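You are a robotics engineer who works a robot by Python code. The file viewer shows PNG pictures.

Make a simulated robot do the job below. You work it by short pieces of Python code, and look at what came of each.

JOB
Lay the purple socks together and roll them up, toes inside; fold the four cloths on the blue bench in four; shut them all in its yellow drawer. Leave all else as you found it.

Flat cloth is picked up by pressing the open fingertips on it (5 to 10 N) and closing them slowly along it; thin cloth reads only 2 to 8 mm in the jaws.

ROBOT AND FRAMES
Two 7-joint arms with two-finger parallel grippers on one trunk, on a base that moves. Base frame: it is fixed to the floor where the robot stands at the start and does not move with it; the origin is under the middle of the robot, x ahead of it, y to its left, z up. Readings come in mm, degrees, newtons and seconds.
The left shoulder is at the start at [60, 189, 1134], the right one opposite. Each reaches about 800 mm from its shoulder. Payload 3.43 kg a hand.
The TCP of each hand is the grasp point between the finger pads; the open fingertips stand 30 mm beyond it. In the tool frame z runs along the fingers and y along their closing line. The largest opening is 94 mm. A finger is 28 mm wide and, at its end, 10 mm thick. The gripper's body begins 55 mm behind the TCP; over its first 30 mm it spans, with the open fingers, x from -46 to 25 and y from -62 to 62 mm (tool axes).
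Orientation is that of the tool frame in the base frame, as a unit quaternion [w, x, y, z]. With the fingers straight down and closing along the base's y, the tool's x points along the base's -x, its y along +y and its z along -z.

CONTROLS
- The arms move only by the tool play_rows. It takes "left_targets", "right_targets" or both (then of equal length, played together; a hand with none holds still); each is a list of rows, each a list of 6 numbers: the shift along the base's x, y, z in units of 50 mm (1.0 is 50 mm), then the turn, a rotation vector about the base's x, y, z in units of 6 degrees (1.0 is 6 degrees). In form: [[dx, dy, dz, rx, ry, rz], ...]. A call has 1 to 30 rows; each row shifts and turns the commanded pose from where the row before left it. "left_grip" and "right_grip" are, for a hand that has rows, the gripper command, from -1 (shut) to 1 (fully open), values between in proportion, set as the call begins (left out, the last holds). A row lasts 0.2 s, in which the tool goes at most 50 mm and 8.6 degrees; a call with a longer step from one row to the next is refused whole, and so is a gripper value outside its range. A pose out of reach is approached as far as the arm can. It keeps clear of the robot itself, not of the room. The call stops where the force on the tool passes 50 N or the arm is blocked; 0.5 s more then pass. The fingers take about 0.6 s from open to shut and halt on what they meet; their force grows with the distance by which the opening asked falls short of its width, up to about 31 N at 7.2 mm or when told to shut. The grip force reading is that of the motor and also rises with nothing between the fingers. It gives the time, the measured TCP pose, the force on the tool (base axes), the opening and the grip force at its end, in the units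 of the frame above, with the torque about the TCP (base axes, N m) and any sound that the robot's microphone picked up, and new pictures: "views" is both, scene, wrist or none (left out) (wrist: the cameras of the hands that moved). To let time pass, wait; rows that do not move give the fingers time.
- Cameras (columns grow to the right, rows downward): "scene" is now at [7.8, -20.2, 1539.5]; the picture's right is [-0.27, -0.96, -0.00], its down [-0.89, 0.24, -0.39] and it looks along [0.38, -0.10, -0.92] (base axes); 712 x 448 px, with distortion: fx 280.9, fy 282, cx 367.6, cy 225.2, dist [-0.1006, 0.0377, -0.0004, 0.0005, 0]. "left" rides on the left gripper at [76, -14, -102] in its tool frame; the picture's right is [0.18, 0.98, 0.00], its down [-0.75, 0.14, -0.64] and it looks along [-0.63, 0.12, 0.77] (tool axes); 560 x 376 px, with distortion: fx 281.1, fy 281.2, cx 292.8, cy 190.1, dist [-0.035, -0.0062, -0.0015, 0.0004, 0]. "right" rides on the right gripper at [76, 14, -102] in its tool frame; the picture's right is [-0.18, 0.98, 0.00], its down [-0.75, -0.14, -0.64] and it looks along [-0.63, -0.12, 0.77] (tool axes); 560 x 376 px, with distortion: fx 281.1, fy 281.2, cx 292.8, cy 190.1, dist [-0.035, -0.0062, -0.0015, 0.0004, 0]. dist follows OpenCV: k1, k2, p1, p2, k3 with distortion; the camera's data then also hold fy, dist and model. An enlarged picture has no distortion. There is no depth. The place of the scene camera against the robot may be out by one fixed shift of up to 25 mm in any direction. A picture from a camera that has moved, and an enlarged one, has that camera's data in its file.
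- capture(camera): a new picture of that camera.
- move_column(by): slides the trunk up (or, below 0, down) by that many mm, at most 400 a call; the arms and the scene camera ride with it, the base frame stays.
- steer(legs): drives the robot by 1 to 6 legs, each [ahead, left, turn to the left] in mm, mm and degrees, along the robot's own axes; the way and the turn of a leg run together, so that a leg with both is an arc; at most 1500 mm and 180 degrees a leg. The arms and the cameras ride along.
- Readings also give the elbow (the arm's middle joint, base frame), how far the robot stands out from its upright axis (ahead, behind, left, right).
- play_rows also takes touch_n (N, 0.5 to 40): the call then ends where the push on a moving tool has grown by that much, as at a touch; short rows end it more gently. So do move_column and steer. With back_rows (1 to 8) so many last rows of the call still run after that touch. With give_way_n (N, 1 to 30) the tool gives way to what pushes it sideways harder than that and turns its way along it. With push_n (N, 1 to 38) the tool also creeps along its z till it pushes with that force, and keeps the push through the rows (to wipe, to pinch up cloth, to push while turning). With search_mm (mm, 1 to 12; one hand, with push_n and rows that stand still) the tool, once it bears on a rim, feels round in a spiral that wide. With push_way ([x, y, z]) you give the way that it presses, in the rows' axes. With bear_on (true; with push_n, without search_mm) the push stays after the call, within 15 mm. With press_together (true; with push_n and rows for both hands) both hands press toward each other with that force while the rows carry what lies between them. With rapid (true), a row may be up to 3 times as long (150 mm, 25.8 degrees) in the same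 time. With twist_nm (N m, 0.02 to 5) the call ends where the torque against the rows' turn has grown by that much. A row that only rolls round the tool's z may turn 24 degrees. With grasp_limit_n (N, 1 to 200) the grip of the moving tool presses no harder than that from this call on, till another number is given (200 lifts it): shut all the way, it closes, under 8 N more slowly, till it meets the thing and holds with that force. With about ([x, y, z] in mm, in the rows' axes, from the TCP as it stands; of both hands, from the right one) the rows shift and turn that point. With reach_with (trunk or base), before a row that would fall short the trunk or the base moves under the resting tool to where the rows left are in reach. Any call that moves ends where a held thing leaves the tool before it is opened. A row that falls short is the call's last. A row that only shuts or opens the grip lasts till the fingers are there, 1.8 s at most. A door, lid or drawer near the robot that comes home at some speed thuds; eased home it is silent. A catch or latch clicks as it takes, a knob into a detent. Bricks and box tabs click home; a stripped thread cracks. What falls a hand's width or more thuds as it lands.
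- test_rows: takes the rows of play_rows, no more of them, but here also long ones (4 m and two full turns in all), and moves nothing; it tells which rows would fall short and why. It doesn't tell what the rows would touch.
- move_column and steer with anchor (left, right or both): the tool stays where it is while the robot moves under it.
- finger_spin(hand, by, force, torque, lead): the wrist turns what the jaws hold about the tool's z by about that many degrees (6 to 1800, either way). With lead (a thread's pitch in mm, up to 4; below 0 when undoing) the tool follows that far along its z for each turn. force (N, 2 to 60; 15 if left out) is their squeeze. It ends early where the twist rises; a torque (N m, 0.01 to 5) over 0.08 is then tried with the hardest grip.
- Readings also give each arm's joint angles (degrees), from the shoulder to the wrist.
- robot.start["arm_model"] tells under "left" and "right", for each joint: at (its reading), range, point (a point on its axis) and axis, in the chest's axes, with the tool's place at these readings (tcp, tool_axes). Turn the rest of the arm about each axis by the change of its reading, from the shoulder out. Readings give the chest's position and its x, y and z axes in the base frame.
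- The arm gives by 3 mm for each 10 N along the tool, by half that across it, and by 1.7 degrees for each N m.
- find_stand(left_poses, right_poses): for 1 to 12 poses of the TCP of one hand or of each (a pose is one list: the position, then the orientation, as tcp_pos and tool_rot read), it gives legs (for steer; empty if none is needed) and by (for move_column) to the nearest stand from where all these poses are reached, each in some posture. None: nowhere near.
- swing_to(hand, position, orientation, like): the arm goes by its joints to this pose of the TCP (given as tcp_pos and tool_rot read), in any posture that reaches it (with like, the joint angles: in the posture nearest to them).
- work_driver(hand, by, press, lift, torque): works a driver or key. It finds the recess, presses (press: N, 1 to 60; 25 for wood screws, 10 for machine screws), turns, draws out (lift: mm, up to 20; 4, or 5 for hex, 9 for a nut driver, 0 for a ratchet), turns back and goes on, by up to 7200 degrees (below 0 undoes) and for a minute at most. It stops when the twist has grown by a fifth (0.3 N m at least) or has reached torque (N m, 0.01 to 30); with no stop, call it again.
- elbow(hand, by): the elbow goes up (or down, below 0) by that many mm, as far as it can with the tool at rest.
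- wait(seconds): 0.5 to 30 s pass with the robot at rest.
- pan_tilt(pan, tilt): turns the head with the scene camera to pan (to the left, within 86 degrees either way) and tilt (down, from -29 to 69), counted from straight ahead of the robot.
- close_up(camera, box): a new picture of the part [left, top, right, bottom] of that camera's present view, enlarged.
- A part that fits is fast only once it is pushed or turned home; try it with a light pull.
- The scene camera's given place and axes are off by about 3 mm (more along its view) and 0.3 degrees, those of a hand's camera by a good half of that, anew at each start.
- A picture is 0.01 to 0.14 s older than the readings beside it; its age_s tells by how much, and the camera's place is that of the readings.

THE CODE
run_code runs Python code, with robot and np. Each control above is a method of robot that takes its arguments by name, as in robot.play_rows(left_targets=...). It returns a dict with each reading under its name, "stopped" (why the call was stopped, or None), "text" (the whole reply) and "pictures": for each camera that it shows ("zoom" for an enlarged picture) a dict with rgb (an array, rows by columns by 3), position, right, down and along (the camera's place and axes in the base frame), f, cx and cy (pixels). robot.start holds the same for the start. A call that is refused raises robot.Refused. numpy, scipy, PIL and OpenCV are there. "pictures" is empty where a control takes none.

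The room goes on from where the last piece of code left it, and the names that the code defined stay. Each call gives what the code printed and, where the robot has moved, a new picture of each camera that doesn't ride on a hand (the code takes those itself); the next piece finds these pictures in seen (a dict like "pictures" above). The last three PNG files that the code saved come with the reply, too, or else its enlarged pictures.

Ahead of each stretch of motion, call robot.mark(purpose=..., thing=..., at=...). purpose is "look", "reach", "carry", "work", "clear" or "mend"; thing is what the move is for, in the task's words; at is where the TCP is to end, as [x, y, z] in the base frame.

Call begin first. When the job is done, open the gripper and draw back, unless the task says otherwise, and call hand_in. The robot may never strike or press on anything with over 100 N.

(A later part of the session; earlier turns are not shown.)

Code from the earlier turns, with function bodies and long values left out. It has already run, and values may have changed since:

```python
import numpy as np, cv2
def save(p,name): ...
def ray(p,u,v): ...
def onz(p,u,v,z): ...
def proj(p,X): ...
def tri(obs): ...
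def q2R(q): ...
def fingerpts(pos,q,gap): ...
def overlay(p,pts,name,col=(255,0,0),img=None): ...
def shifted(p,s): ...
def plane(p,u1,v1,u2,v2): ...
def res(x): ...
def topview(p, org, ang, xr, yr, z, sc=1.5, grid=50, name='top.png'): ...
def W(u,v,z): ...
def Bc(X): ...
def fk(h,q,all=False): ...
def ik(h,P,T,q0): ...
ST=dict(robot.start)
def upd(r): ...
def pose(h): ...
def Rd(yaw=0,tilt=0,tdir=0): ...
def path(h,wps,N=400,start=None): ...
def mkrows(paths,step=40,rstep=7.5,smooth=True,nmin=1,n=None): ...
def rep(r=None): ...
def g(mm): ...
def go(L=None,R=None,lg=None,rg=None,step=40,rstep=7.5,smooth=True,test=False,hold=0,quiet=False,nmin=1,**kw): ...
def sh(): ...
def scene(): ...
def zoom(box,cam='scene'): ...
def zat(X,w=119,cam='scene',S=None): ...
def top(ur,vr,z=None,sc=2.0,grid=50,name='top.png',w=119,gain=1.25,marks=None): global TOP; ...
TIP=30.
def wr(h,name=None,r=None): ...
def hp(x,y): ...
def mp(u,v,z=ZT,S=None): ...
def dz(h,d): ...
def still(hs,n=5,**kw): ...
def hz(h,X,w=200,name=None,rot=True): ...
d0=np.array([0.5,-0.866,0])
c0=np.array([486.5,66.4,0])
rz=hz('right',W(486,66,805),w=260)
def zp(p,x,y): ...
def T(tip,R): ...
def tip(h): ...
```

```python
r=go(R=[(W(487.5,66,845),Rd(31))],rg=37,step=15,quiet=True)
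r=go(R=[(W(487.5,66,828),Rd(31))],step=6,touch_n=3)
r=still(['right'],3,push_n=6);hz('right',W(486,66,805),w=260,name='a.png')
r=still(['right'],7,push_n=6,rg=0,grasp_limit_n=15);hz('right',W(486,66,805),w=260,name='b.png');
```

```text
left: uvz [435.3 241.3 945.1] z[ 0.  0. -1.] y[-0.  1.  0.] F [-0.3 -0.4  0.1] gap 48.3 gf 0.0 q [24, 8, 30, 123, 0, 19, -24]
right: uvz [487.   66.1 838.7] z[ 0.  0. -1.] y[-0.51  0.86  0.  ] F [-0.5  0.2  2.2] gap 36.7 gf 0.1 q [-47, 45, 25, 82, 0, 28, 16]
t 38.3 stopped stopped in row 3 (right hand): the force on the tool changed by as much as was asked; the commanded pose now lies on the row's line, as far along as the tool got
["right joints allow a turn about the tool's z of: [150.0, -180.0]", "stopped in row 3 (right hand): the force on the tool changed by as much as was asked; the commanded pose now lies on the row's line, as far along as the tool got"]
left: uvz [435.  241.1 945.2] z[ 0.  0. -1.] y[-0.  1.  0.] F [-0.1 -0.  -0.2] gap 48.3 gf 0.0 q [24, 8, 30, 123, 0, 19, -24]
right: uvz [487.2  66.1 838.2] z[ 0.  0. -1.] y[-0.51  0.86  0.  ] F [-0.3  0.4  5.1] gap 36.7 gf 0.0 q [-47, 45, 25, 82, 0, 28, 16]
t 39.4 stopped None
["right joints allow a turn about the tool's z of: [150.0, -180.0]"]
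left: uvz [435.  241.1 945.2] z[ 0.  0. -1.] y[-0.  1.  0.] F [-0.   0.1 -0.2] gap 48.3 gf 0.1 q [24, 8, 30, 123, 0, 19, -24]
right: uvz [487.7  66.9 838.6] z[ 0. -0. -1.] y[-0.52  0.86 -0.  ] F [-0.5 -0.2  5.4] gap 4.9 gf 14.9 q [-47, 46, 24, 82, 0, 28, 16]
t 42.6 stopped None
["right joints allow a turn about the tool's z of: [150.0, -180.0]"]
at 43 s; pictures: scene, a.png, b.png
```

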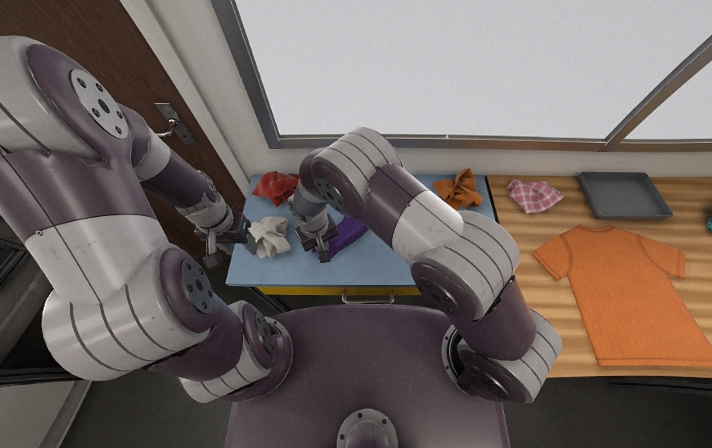

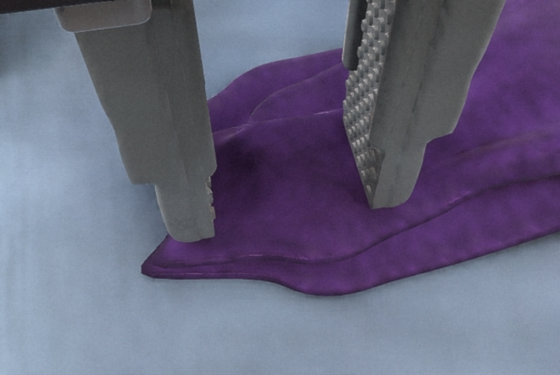

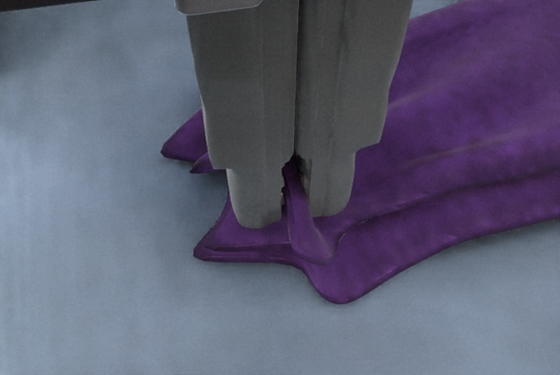

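```python
c0=tip('right');d0=np.array([np.cos(np.radians(-59)),np.sin(np.radians(-59)),0]);print(c0)
def tp(x,z,c=None,d=None):
    c=c0 if c is None else c;d=d0 if d is None else d
    return np.array([c[0]+d[0]*x,c[1]+d[1]*x,z])
robot.mark(purpose='work',thing='purple socks',at=T(tp(60,822),Rd(31,55,121))[0].tolist())
r=go(R=[T(tp(3,820),Rd(31,8,121)),T(tp(14,836),Rd(31,25,121))],step=15,rstep=6)
hz('right',W(*tp(20,815)),w=300,name='a.png');save(zat(W(*tp(30,815)),w=80),'z.png')
```

```text
[487.81128721  66.89300791 808.60011999]
left: uvz [435.3 241.1 945.2] z[ 0.  0. -1.] y[-0.  1.  0.] F [-0.1 -0.1  0. ] gap 48.3 gf 0.1 q [24, 8, 30, 123, 0, 19, -24]
right: uvz [500.6  42.6 860.6] z[-0.22  0.36 -0.91] y[-0.47  0.78  0.42] F [-0.4 -0.3 -0.2] gap 4.6 gf 14.5 q [-31, 39, 33, 81, 46, 36, -40]
t 44.6 stopped None
["right joints allow a turn about the tool's z of: [210.0, -140.0]"]
at 45 s; pictures: scene, a.png, z.png
```

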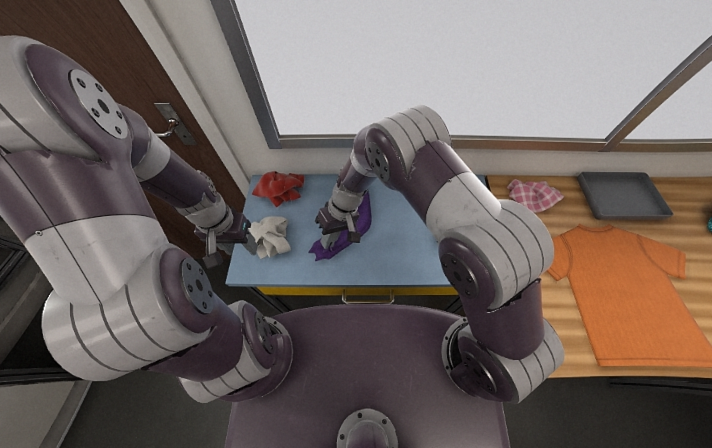

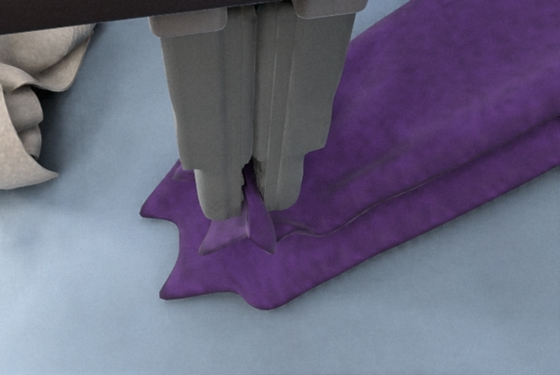

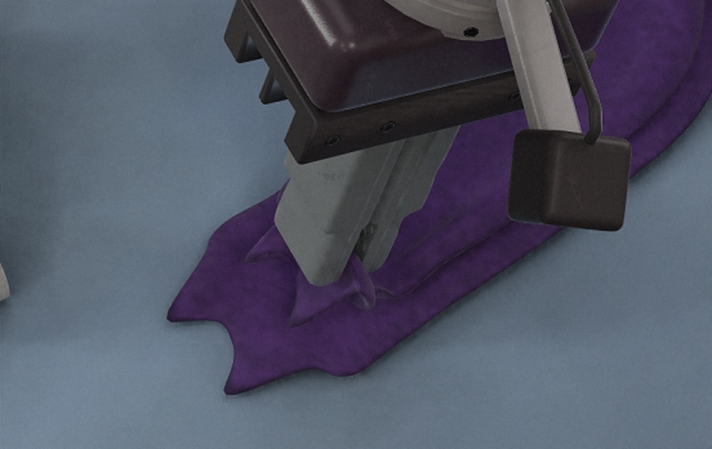

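```python
r=go(R=[T(tp(38,836),Rd(31,42,121)),T(tp(58,822),Rd(31,52,121))],step=15,rstep=6)
hz('right',W(*tp(40,815)),w=300,name='a.png');save(zat(W(*tp(30,815)),w=80),'z.png')
```

```text
left: uvz [435.3 241.  945.2] z[ 0.  0. -1.] y[-0.  1.  0.] F [-0.  -0.2 -0.3] gap 48.3 gf 0.1 q [25, 6, 34, 121, 0, 19, -24]
right: uvz [524.4   6.3 851.4] z[-0.38  0.63 -0.68] y[-0.34  0.58  0.74] F [-1.3 -0.4  0. ] gap 4.6 gf 14.7 q [-17, 56, 21, 81, 59, 56, -63]
t 46.4 stopped None
['right hand out of reach, approached as far as the arm can: row 5 (row 5: joint 6 at its end (1 is at the shoulder); short by 15.0 mm and 5.0 degrees)', "right joints allow a turn about the tool's z of: [230.0, -100.0]"]
at 46 s; pictures: scene, a.png, z.png
```

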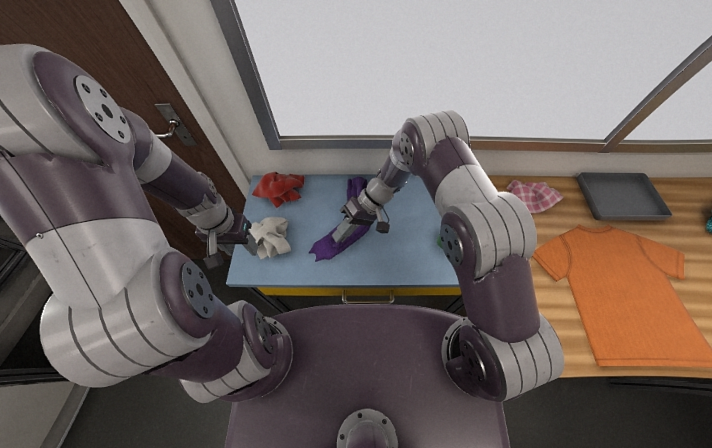

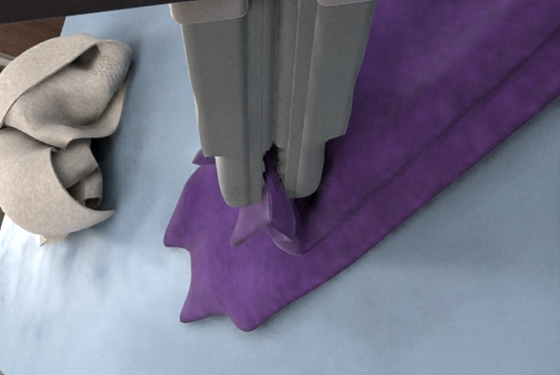

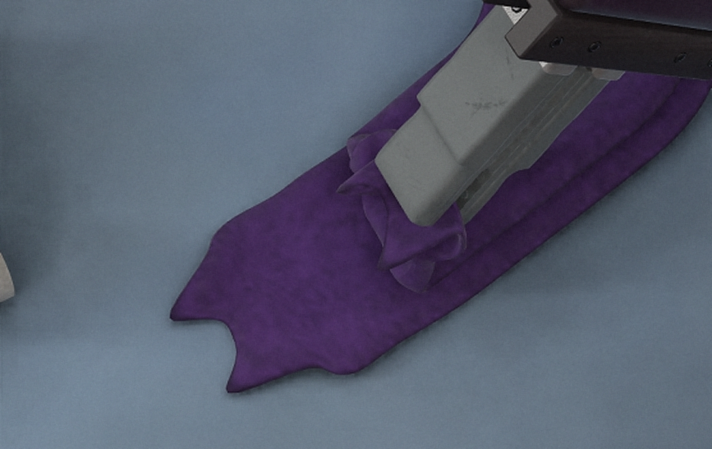

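```python
print(tip('right'),(tip('right')-c0)@d0)
R1_=Rd(31,42,121)
r=go(R=[T(tp(68,819),R1_)],step=10,rstep=4)
hz('right',W(*tp(40,815)),w=300,name='a.png')
r=go(R=[T(tp(70,822),R1_)],rg=20,hold=3,quiet=True)
hz('right',W(*tp(40,815)),w=300,name='b.png')
r=go(R=[T(tp(92,842),Rd(31,38,121)),T(tp(70,868),Rd(31,15,121)),T(tp(30,862),Rd(31,0,121))],step=25)
hz('right',W(*tp(40,815)),w=300,name='c.png');
```

```text
[513.06594566  25.20394843 831.0868575 ] 48.74160925966515
left: uvz [435.2 240.9 945.2] z[ 0.  0. -1.] y[-0.  1.  0.] F [ 0.1 -0.2 -0.1] gap 48.3 gf 0.0 q [25, 6, 34, 121, 0, 19, -24]
right: uvz [534.5  -8.7 841.6] z[-0.34  0.58 -0.74] y[-0.38  0.64  0.67] F [-1.1 -0.5  0. ] gap 4.6 gf 14.4 q [-16, 56, 20, 81, 56, 52, -62]
t 47.2 stopped None
["right joints allow a turn about the tool's z of: [230.0, -110.0]"]
left: uvz [435.1 241.4 945.1] z[ 0.  0. -1.] y[-0.  1.  0.] F [ 0.1  0.1 -0.1] gap 48.3 gf 0.1 q [24, 6, 34, 121, 0, 19, -24]
right: uvz [503.8  41.8 891.7] z[ 0. -0. -1.] y[-0.52  0.85 -0.  ] F [-0.2  0.   0.2] gap 19.6 gf 0.0 q [-43, 43, 13, 94, 0, 30, 12]
t 50.0 stopped None
["right joints allow a turn about the tool's z of: [160.0, -180.0]"]
at 50 s; pictures: scene, a.png, b.png, c.png
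```

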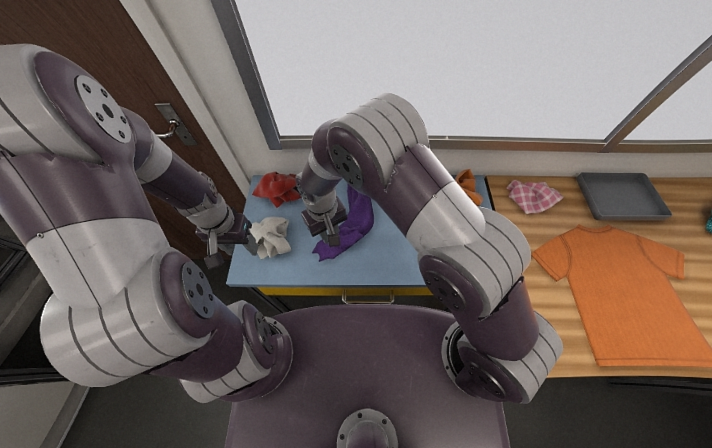

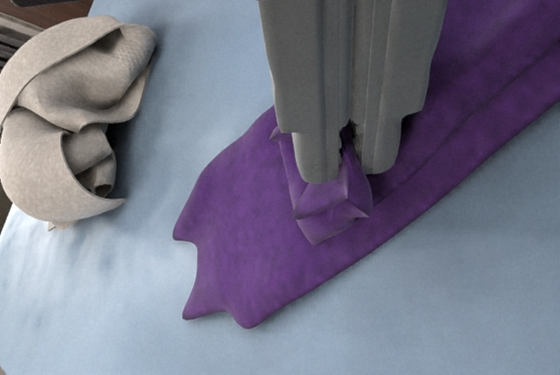

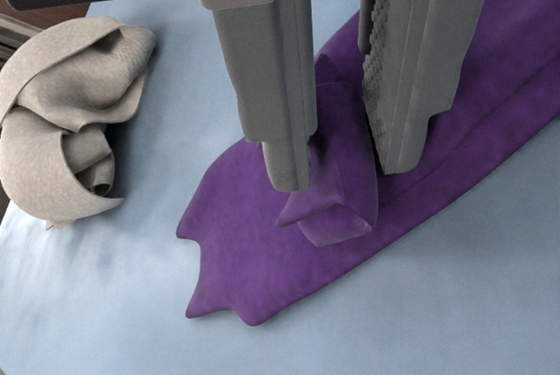

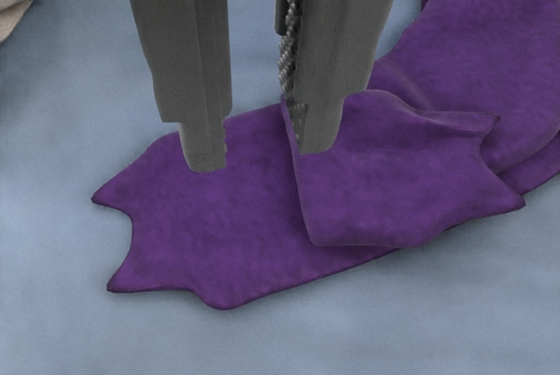

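```python
rz=hz('right',W(*tp(40,815)),w=300,name='c.png')
def xl(P,c=None,d=None):
    c=c0 if c is None else c;d=d0 if d is None else d
    q=np.array(P)[:2]-c[:2];return np.array([q@d[:2],q@np.array([-d[1],d[0]])]).round(1)
for xy,z in[((92,200),803),((108,291),803),((132,228),803),((222,308),803),((312,243),808),((283,98),810),((526,205),810),((500,116),812),((480,148),812)]:
    P=Bc(onz(rz,*zp(rz,*xy),z));print(xy,P.round(0),xl(P))
top((420,700),(-120,150),sc=3);
lz=hz('left',W(*tp(40,815)),w=150)
```

```text
(92, 200) [481.  98. 803.] [-30.2  10.8]
(108, 291) [455.  76. 803.] [-24.3 -23.2]
(132, 228) [477.  79. 803.] [-15.4  -2.8]
(222, 308) [464.  37. 803.] [ 13.7 -35.5]
(312, 243) [494.  14. 808.] [ 48.5 -21.6]
(283, 98) [548.  43. 810.] [51.5 38.8]
(526, 205) [535. -56. 810.] [129.8 -23.2]
(500, 116) [570. -45. 812.] [137.7  12.8]
(480, 148) [552. -38. 812.] [122.7   0.7]
at 50 s; pictures: c.png, top.png, left.png
```

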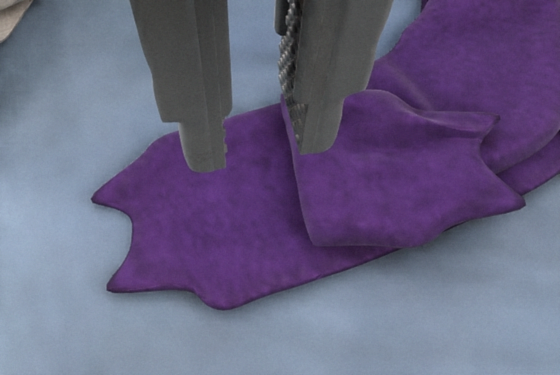

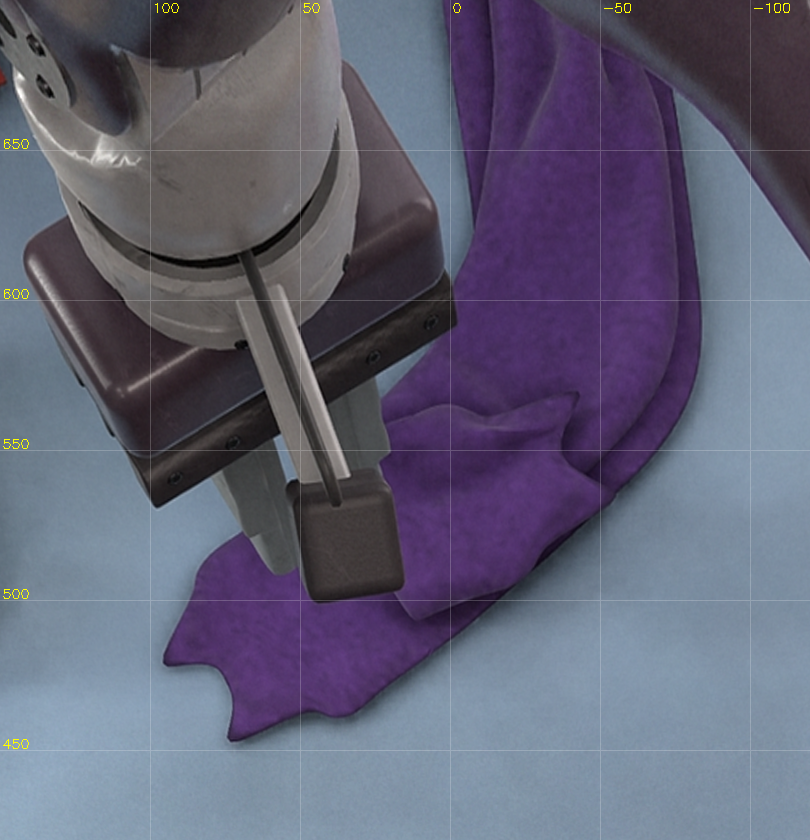

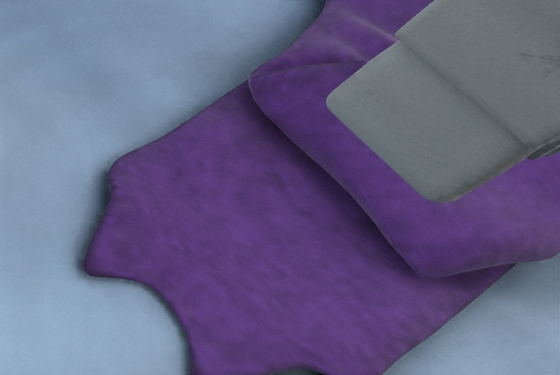

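```python
def tp(x,z,l=0,c=None,d=None):
    c=c0 if c is None else c;d=d0 if d is None else d
    return np.array([c[0]+d[0]*x-d[1]*l,c[1]+d[1]*x+d[0]*l,z])
def tq(h):
    R=pose(h)[1].as_matrix();t=R.T@np.array(ST[h+'_ft_torque']);f=R.T@np.array(ST[h+'_contact_force'])
    print(h,'tool F',f.round(1),'T',t.round(3),'load at y',round(t[0]/f[2]*1000,1) if abs(f[2])>1 else None)
robot.mark(purpose='work',thing='purple socks',at=T(tp(93,808,-3),Rd(31))[0].tolist())
r=go(R=[T(tp(80,845,-3),Rd(31)),T(tp(93,822,-3),Rd(31))],rg=26,step=25,quiet=True)
r=go(R=[T(tp(93,800,-3),Rd(31))],step=6,touch_n=3,quiet=True)
r=still(['right'],3,push_n=6);tq('right');hz('right',W(*tp(85,812)),w=280,name='a.png')
r=still(['right'],6,push_n=6,rg=0,grasp_limit_n=15);tq('right');hz('right',W(*tp(85,812)),w=280,name='b.png');
```

```text
left: uvz [435.  241.1 945.2] z[ 0.  0. -1.] y[-0.  1.  0.] F [-0.2  0.2 -0.2] gap 48.3 gf 0.0 q [24, 6, 34, 121, 0, 19, -24]
right: uvz [533.2 -14.1 840.1] z[ 0.    0.01 -1.  ] y[-0.51  0.86  0.01] F [-0.2  0.   4.7] gap 25.6 gf 0.1 q [-34, 48, 17, 92, 1, 23, 2]
t 53.5 stopped None
["right joints allow a turn about the tool's z of: [170.0, -170.0]"]
right tool F [ 0.2  0.2 -4.7] T [ 0.033 -0.014 -0.01 ] load at y -7.0
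left: uvz [435.3 241.1 945.1] z[ 0.  0. -1.] y[-0.  1.  0.] F [0.1 0.1 0. ] gap 48.3 gf 0.2 q [24, 6, 34, 121, 0, 19, -24]
right: uvz [533.5 -13.8 840.1] z[ 0.    0.01 -1.  ] y[-0.52  0.85  0.01] F [0.1 0.1 5.2] gap 4.4 gf 17.1 q [-34, 48, 17, 92, 1, 22, 2]
t 55.8 stopped None
["right joints allow a turn about the tool's z of: [170.0, -170.0]"]
right tool F [-0.2  0.1 -5.2] T [ 0.028  0.015 -0.   ] load at y -5.3
at 56 s; pictures: scene, a.png, b.png
```

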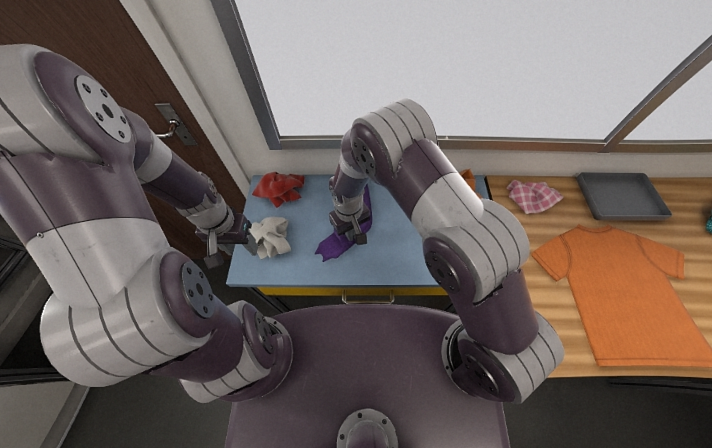

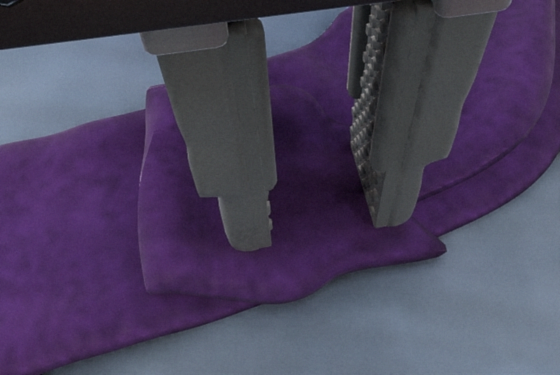

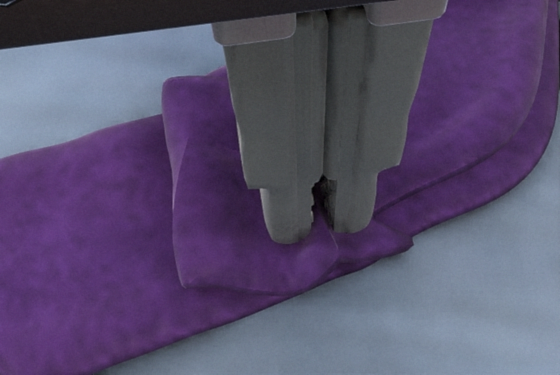

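```python
r=go(R=[T(tp(84,826,-2),Rd(31,8,121)),T(tp(58,846,0),Rd(31,28,121))],step=15,rstep=6)
hz('right',W(*tp(45,822)),w=300,name='a.png');save(zat(W(*tp(40,815)),w=80),'z.png');hz('left',W(*tp(45,815)),w=130);
```

```text
left: uvz [435.2 241.1 945.3] z[ 0.  0. -1.] y[-0.  1.  0.] F [-0.   0.1 -0.3] gap 48.3 gf 0.1 q [25, 6, 34, 121, 0, 19, -24]
right: uvz [524.3   4.9 870.6] z[-0.24  0.4  -0.88] y[-0.45  0.76  0.47] F [-0.4 -0.4 -0.2] gap 4.2 gf 16.4 q [-24, 45, 21, 88, 47, 40, -47]
t 57.5 stopped None
["right joints allow a turn about the tool's z of: [220.0, -130.0]"]
at 58 s; pictures: scene, a.png, z.png, left.png
```

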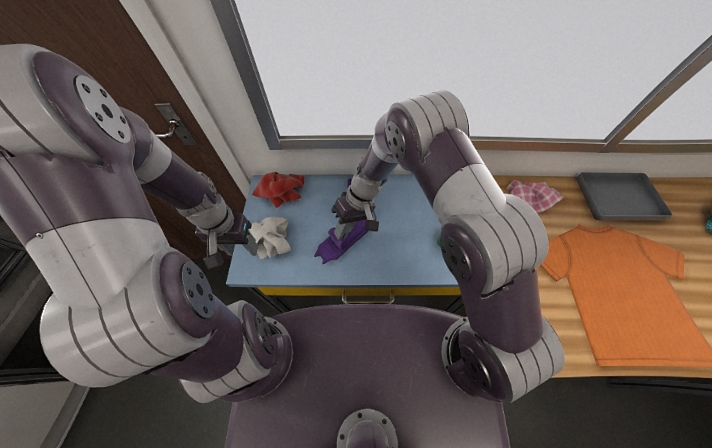

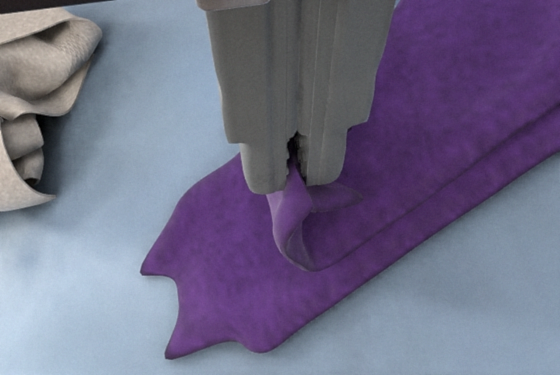

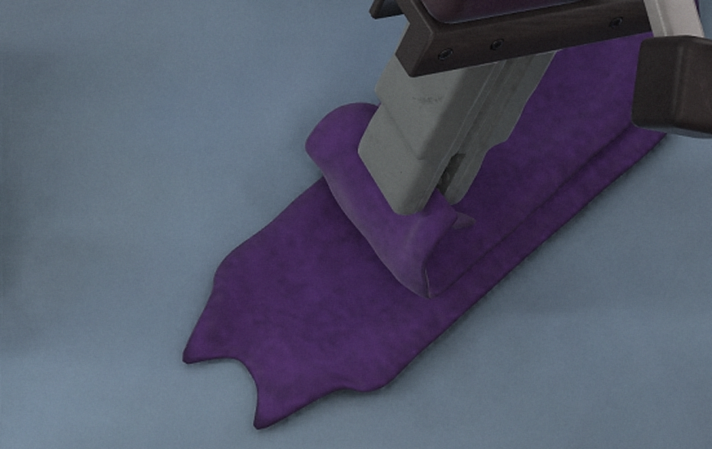

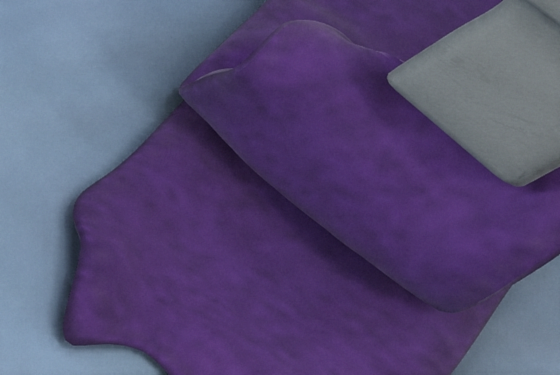

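```python
rz=hz('right',W(*tp(45,822)),w=300,name=None or 'a.png')
for xy,z in[((142,272),803),((165,357),803),((177,300),803),((262,350),803),((315,269),807),((362,197),835)]:
    P=Bc(onz(rz,*zp(rz,*xy),z));print(xy,P.round(0),xl(P))
r=go(R=[T(tp(42,842,0),Rd(31,42,121)),T(tp(46,830,0),Rd(31,44,121))],step=10,rstep=6)
hz('right',W(*tp(45,822)),w=240,name='a.png')
r=go(R=[T(tp(56,824,0),Rd(31,44,121)),T(tp(66,820,0),Rd(31,44,121))],step=8,rstep=6)
hz('right',W(*tp(45,822)),w=240,name='b.png');save(zat(W(*tp(40,815)),w=80),'z.png')
```

```text
(142, 272) [471.  89. 803.] [-28.   -2.7]
(165, 357) [448.  65. 803.] [-18.7 -35.2]
(177, 300) [466.  68. 803.] [-12.2 -18. ]
(262, 350) [461.  28. 803.] [ 19.5 -42.7]
(315, 269) [489.  15. 807.] [ 45.2 -25.8]
(362, 197) [508.  -7. 835.] [ 74.1 -20.7]
left: uvz [435.4 240.8 945.2] z[ 0.  0. -1.] y[-0.  1.  0.] F [ 0.   0.2 -0.3] gap 48.3 gf 0.0 q [25, 6, 34, 121, 0, 19, -24]
right: uvz [522.1   9.7 850.5] z[-0.36  0.59 -0.72] y[-0.37  0.62  0.7 ] F [-0.7 -0.6  0. ] gap 4.0 gf 16.0 q [-19, 54, 23, 81, 58, 53, -62]
t 58.7 stopped None
["right joints allow a turn about the tool's z of: [230.0, -110.0]"]
left: uvz [435.3 240.8 945.2] z[ 0.  0. -1.] y[-0.  1.  0.] F [-0.   0.1 -0.2] gap 48.3 gf 0.0 q [25, 6, 34, 121, 0, 19, -24]
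right: uvz [532.6  -8.5 841.9] z[-0.36  0.59 -0.72] y[-0.37  0.62  0.7 ] F [-1.  -0.3  0.3] gap 4.0 gf 16.3 q [-16, 56, 22, 79, 56, 54, -62]
t 59.7 stopped None
["right joints allow a turn about the tool's z of: [230.0, -110.0]"]
at 60 s; pictures: scene, a.png, b.png, z.png
```

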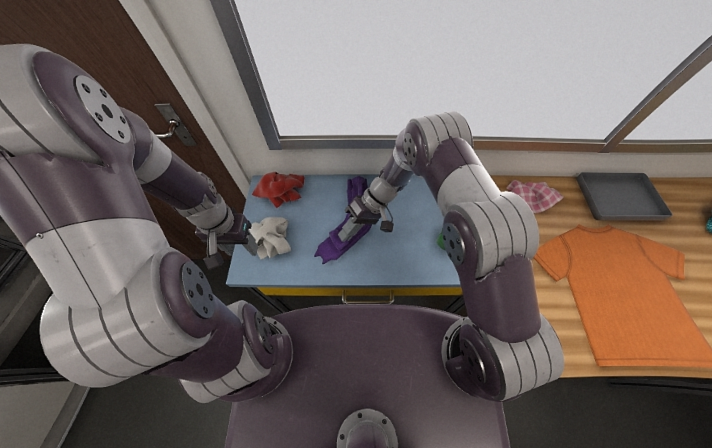

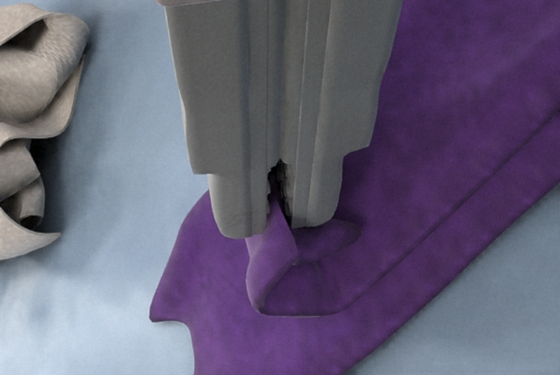

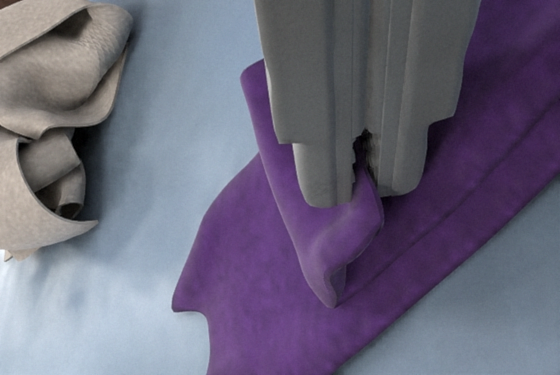

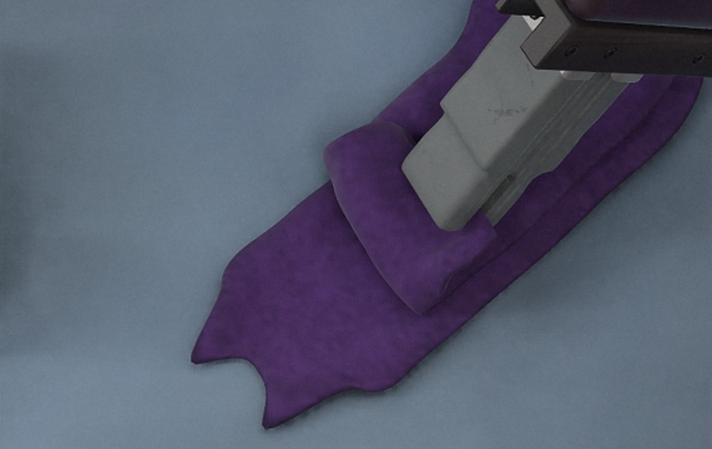

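```python
R1_=Rd(31,44,121)
r=go(R=[T(tp(69,821),R1_)],rg=14,hold=3,quiet=True)
hz('right',W(*tp(45,815)),w=260,name='a.png')
r=go(R=[T(tp(82,836),Rd(31,42,121)),T(tp(66,862),Rd(31,20,121)),T(tp(15,858,-12),Rd(28,0,121))],step=22)
rz=hz('right',W(*tp(35,812)),w=320,name='b.png');hz('left',W(*tp(35,815)),w=150);
```

```text
left: uvz [435.  241.3 945.2] z[ 0.  0. -1.] y[-0.  1.  0.] F [-0.2 -0.2  0.4] gap 48.3 gf 0.0 q [24, 6, 34, 121, 0, 20, -24]
right: uvz [485.5  48.1 888.4] z[ 0.01  0.   -1.  ] y[-0.47  0.88 -0.  ] F [ 0.5  0.2 -0.1] gap 14.1 gf 0.1 q [-45, 41, 15, 95, 0, 28, 17]
t 62.5 stopped None
["right joints allow a turn about the tool's z of: [150.0, -190.0]"]
at 62 s; pictures: scene, a.png, b.png, left.png
```

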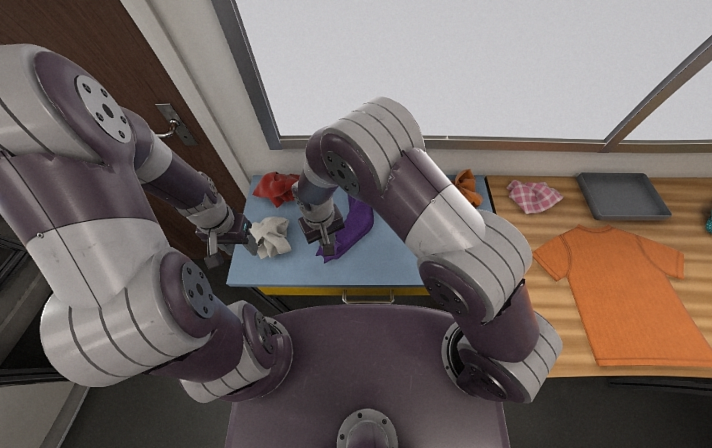

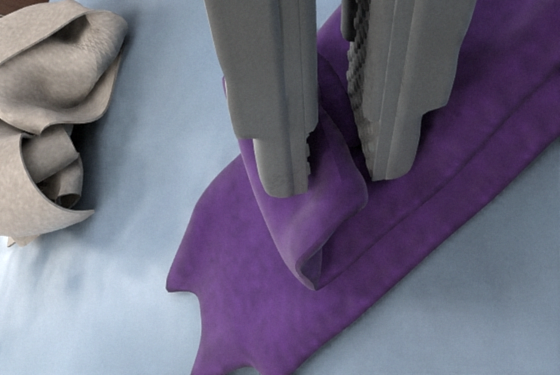

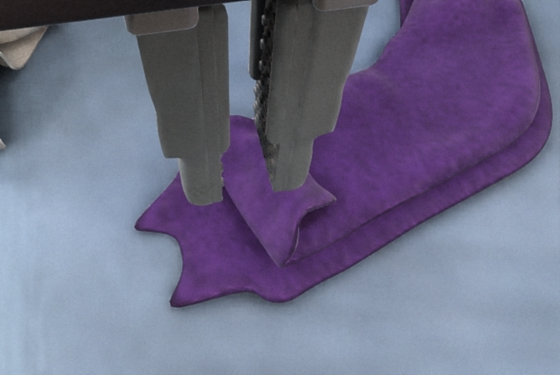

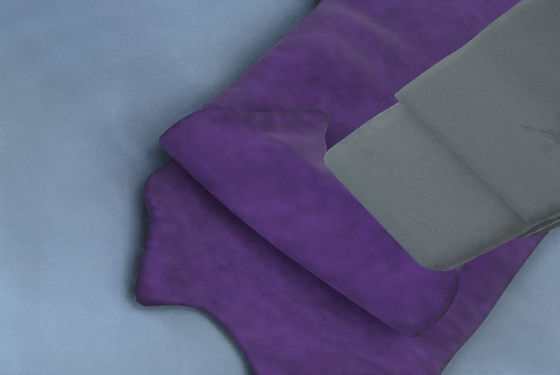

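```python
for nm,xy,z in[('lo spike far',(136,228),803),('lo spike near',(173,304),803),('lo conc',(182,252),803),('lo shoulder',(280,300),803),('apex near',(279,265),808),('apex far',(228,120),812),('up spike',(336,199),818),('edge',(420,222),803),('heel',(548,140),803)]:
    P=Bc(onz(rz,*zp(rz,*xy),z));print(nm,P.round(0),xl(P))
top((420,780),(-120,150),sc=2.6);
z=hz('right',W(*tp(25,812,-20)),w=130,name='a.png')
```

```text
lo spike far [474.  87. 803.] [-24.3  -2. ]
lo spike near [451.  61. 803.] [-14.  -34.2]
lo conc [470.  65. 803.] [ -7.7 -16.1]
lo shoulder [464.  24. 803.] [ 24.7 -42.1]
apex near [475.  27. 808.] [ 27.2 -31.4]
apex far [530.  65. 812.] [22.9 35.4]
up spike [503.  12. 818.] [ 54.6 -15.4]
edge [511. -24. 803.] [ 89.5 -26.7]
heel [570. -78. 803.] [166.5  -4.1]
at 62 s; pictures: top.png, a.png
```

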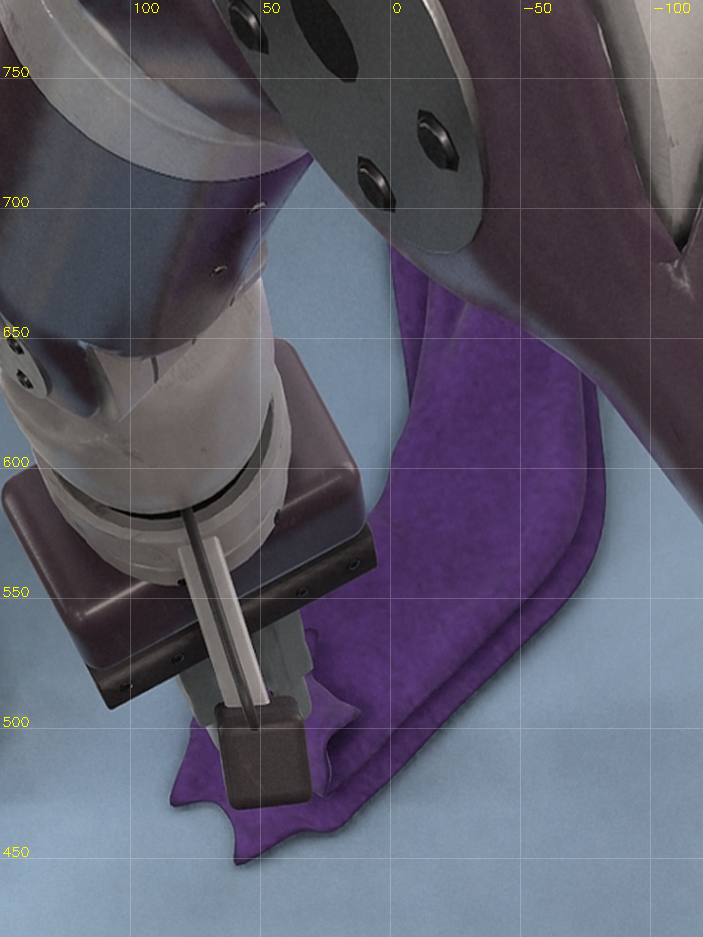

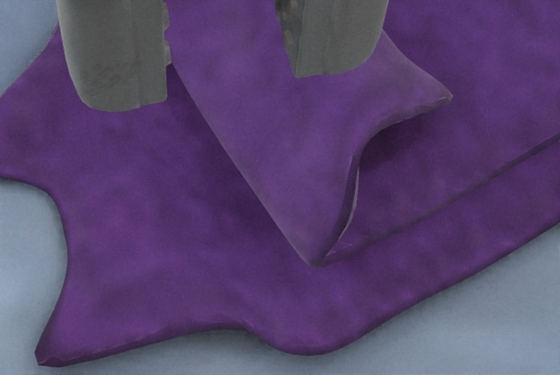

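```python
def axis(c,hd):
    global c0,d0,HD
    c0=np.array([c[0],c[1],0.]);HD=hd;d0=np.array([np.cos(np.radians(hd)),np.sin(np.radians(hd)),0])
def Rr(t,dy=0): # closing along the sock, t>0: hand leans ahead
    return Rd(HD+90+dy,t,HD+180+dy)
axis((470,66),-44)
robot.mark(purpose='work',thing='purple socks',at=T(tp(13,804),Rr(0))[0].tolist())
r=go(R=[T(tp(10,835),Rr(0)),T(tp(11,816),Rr(0))],rg=22,step=20,quiet=True)
r=go(R=[T(tp(13,808),Rr(0)),T(tp(13,798),Rr(0))],step=5,touch_n=3,quiet=True)
r=still(['right'],3,push_n=7);tq('right');hz('right',W(*tp(25,808)),w=260,name='a.png')
r=still(['right'],6,push_n=7,rg=0,grasp_limit_n=15);tq('right');hz('right',W(*tp(25,808)),w=260,name='b.png');
```

```text
left: uvz [434.9 241.1 945.3] z[ 0.  0. -1.] y[-0.  1.  0.] F [-0.1  0.2 -0.2] gap 48.3 gf 0.1 q [24, 6, 34, 121, 0, 19, -24]
right: uvz [479.3  56.8 839. ] z[ 0.  0. -1.] y[-0.72  0.7   0.  ] F [-1.1  0.2  7.2] gap 21.9 gf 0.1 q [-46, 48, 17, 91, 0, 24, 0]
t 65.8 stopped None
["right joints allow a turn about the tool's z of: [170.0, -170.0]"]
right tool F [ 0.6  1.  -7.2] T [ 0.122  0.046 -0.   ] load at y -16.9
left: uvz [434.9 241.2 945.3] z[ 0.  0. -1.] y[-0.  1.  0.] F [0.1 0.1 0. ] gap 48.3 gf 0.0 q [24, 6, 34, 121, 0, 20, -24]
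right: uvz [479.6  57.4 836.5] z[ 0.01 -0.01 -1.  ] y[-0.72  0.7  -0.01] F [-0.4 -0.8  7. ] gap 0.8 gf 0.1 q [-47, 49, 17, 90, -1, 24, 2]
t 72.0 stopped None
["right joints allow a turn about the tool's z of: [170.0, -170.0]"]
right tool F [ 0.9 -0.3 -7. ] T [ 0.103 -0.007  0.02 ] load at y -14.7
at 72 s; pictures: scene, a.png, b.png
```

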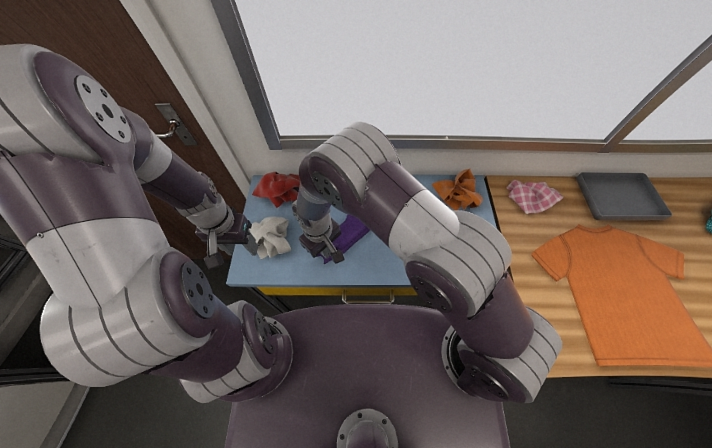

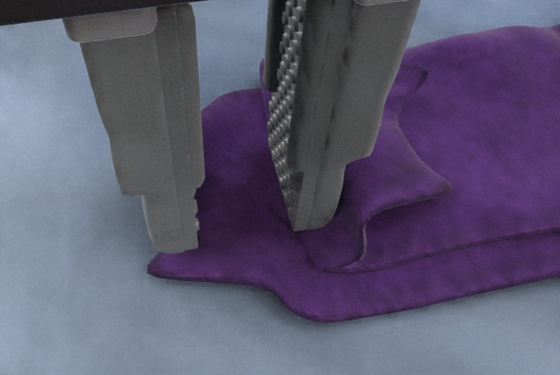

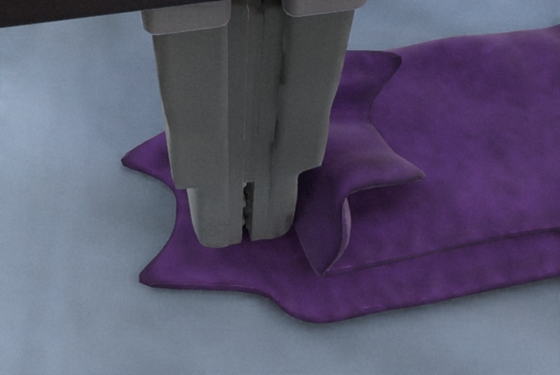

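```python
robot.mark(purpose='mend',thing='purple socks',at=T(tp(14,805),Rr(0))[0].tolist())
p,R=pose('right');print(tip('right'))
r=go(R=[(p+[0,0,4.0],None)],step=5,quiet=True);print(tip('right'),ST['right_contact_force'])
r=go(R=[(pose('right')[0]+W(*d0)*2.0,None)],rg=23,hold=3,quiet=True);print(tip('right'))
r=still(['right'],5,push_n=7);tq('right');hz('right',W(*tp(25,808)),w=260,name='a.png');
```

```text
[479.74396822  57.25226558 806.50101988]
[479.17044117  56.87043901 808.60053971] [0.0, 0.2, -0.3]
[480.34070411  55.58818792 808.50059967]
left: uvz [434.8 241.2 945.2] z[ 0.  0. -1.] y[-0.  1.  0.] F [ 0.1  0.  -0.1] gap 48.3 gf 0.1 q [24, 6, 34, 121, 0, 19, -24]
right: uvz [480.8  56.1 836.2] z[ 0.   -0.01 -1.  ] y[-0.72  0.7  -0.01] F [-0.9 -0.9  7.4] gap 22.6 gf 0.1 q [-47, 49, 17, 90, -1, 24, 2]
t 74.9 stopped None
["right joints allow a turn about the tool's z of: [170.0, -170.0]"]
right tool F [ 1.2 -0.  -7.4] T [0.152 0.005 0.02 ] load at y -20.6
at 75 s; pictures: scene, a.png
```

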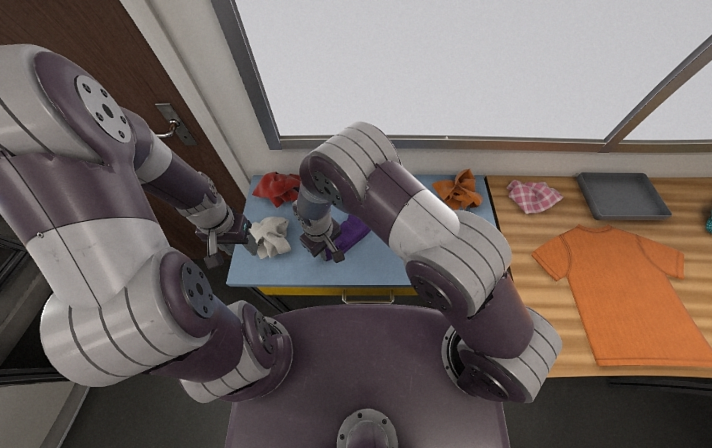

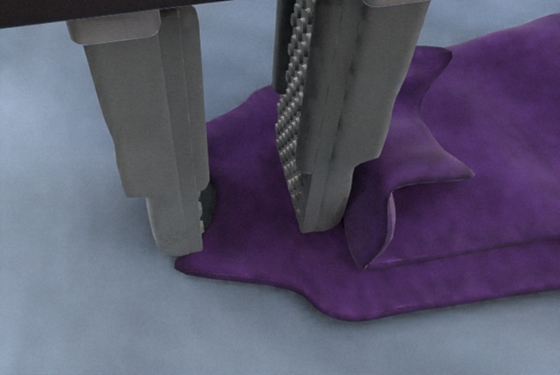

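```python
t0=tip('right');t0[2]-=0.8
r=go(R=[T(t0,Rr(-3))],rstep=1.5,push_n=7,hold=2,quiet=True);tq('right');print(tip('right'))
hz('right',W(*tp(25,808)),w=260,name='a.png')
r=still(['right'],6,push_n=7,rg=0,grasp_limit_n=15);tq('right');hz('right',W(*tp(25,808)),w=260,name='b.png');
```

```text
right tool F [-0.3  0.4 -6.8] T [-0.031  0.019 -0.001] load at y 4.5
[481.03010887  55.91636932 805.83029485]
left: uvz [435.1 241.2 945.2] z[ 0.  0. -1.] y[-0.  1.  0.] F [0.1 0.1 0. ] gap 48.3 gf 0.1 q [24, 6, 34, 121, 0, 20, -24]
right: uvz [480.   57.3 835.8] z[ 0.04 -0.04 -1.  ] y[-0.72  0.7  -0.05] F [ 1.4 -0.8  7. ] gap 2.5 gf 15.9 q [-48, 49, 17, 90, -7, 24, 8]
t 78.3 stopped None
["right joints allow a turn about the tool's z of: [160.0, -180.0]"]
right tool F [-0.4 -1.9 -6.9] T [ 0.1    0.068 -0.014] load at y -14.5
at 78 s; pictures: scene, a.png, b.png
```

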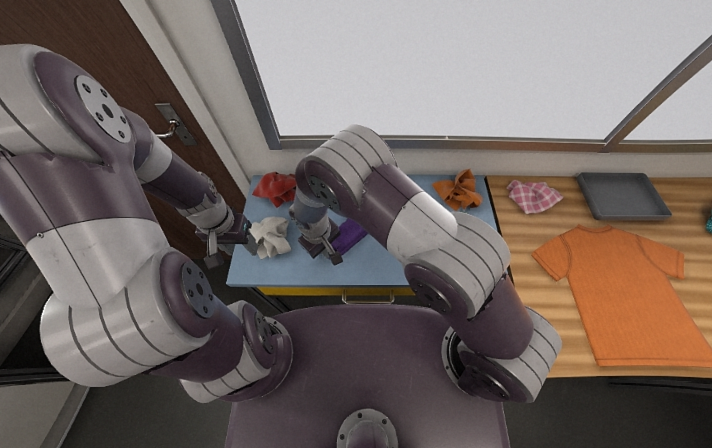

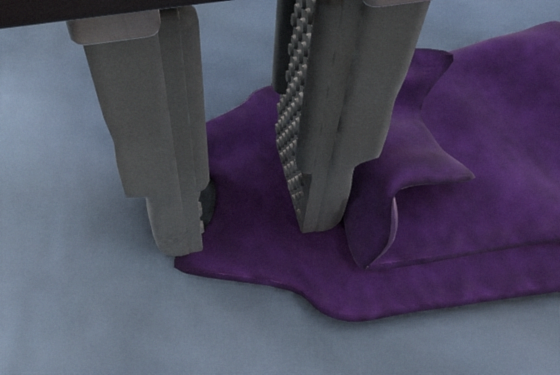

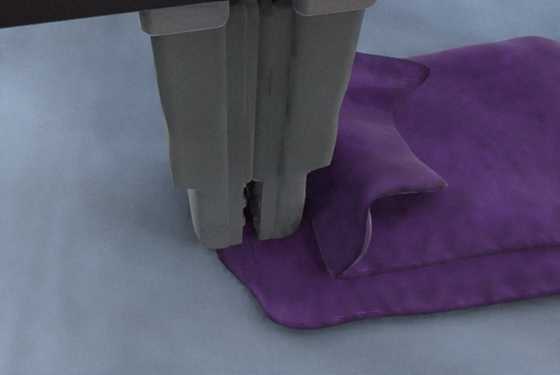

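```python
robot.mark(purpose='work',thing='purple socks',at=T(tp(70,824),Rr(42))[0].tolist())
r=go(R=[T(tp(17,822),Rr(5)),T(tp(34,838),Rr(22)),T(tp(54,838),Rr(36))],step=14,rstep=6)
hz('right',W(*tp(50,818)),w=260,name='a.png');save(zat(W(*tp(50,815)),w=80),'z.png');hz('left',W(*tp(50,815)),w=150);
```

```text
left: uvz [435.3 240.9 945.2] z[ 0.  0. -1.] y[-0.  1.  0.] F [-0.1  0.3 -0.2] gap 48.3 gf 0.1 q [25, 6, 34, 121, 0, 19, -24]
right: uvz [521.2  14.7 860.3] z[-0.43  0.41 -0.8 ] y[-0.58  0.55  0.59] F [-0.8 -0.6  0.1] gap 2.5 gf 15.2 q [-23, 55, 17, 79, 43, 54, -56]
t 80.2 stopped None
["right joints allow a turn about the tool's z of: [230.0, -110.0]"]
at 80 s; pictures: scene, a.png, z.png, left.png
```

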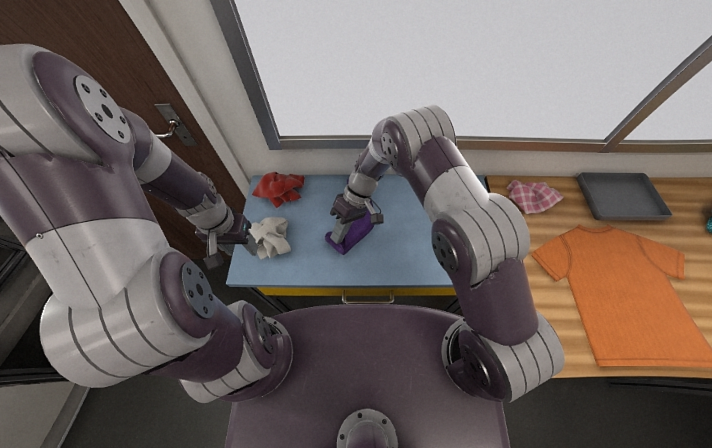

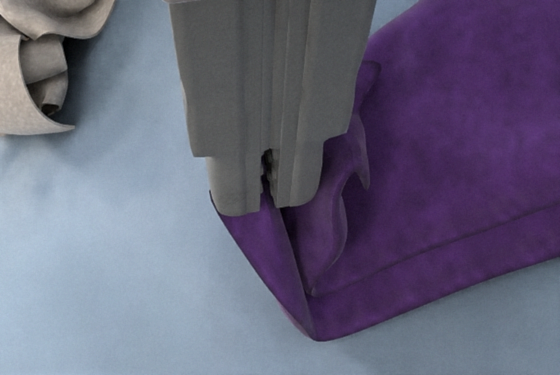

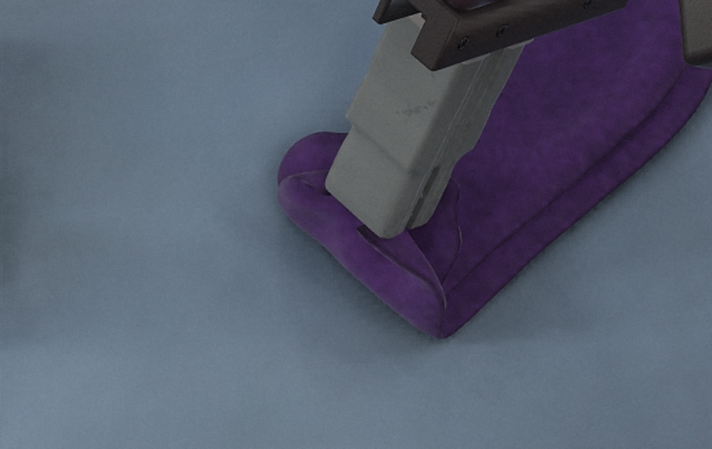

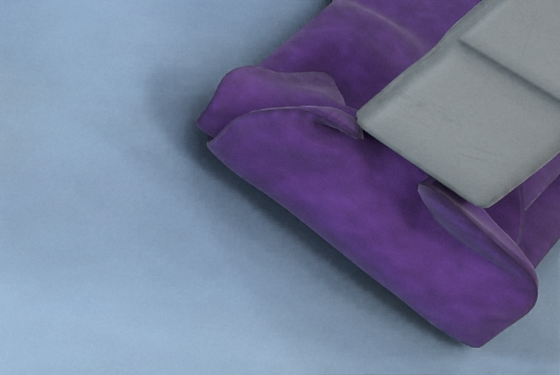

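```python
r=go(R=[T(tp(72,833),Rr(35)),T(tp(88,826),Rr(34))],step=10,rstep=6)
rz=hz('right',W(*tp(70,815)),w=260,name='a.png');save(zat(W(*tp(60,815)),w=80),'z.png');hz('left',W(*tp(70,815)),w=150);
```

```text
left: uvz [435.3 241.  945.2] z[ 0.  0. -1.] y[-0.  1.  0.] F [ 0.1 -0.2 -0.1] gap 48.3 gf 0.1 q [25, 6, 34, 121, 0, 19, -24]
right: uvz [545.5  -6.6 850.1] z[-0.4   0.39 -0.83] y[-0.59  0.58  0.56] F [-0.7 -1.1 -0.1] gap 2.5 gf 15.4 q [-20, 58, 16, 75, 38, 54, -54]
t 81.3 stopped None
["right joints allow a turn about the tool's z of: [220.0, -110.0]"]
at 81 s; pictures: scene, a.png, z.png, left.png
```

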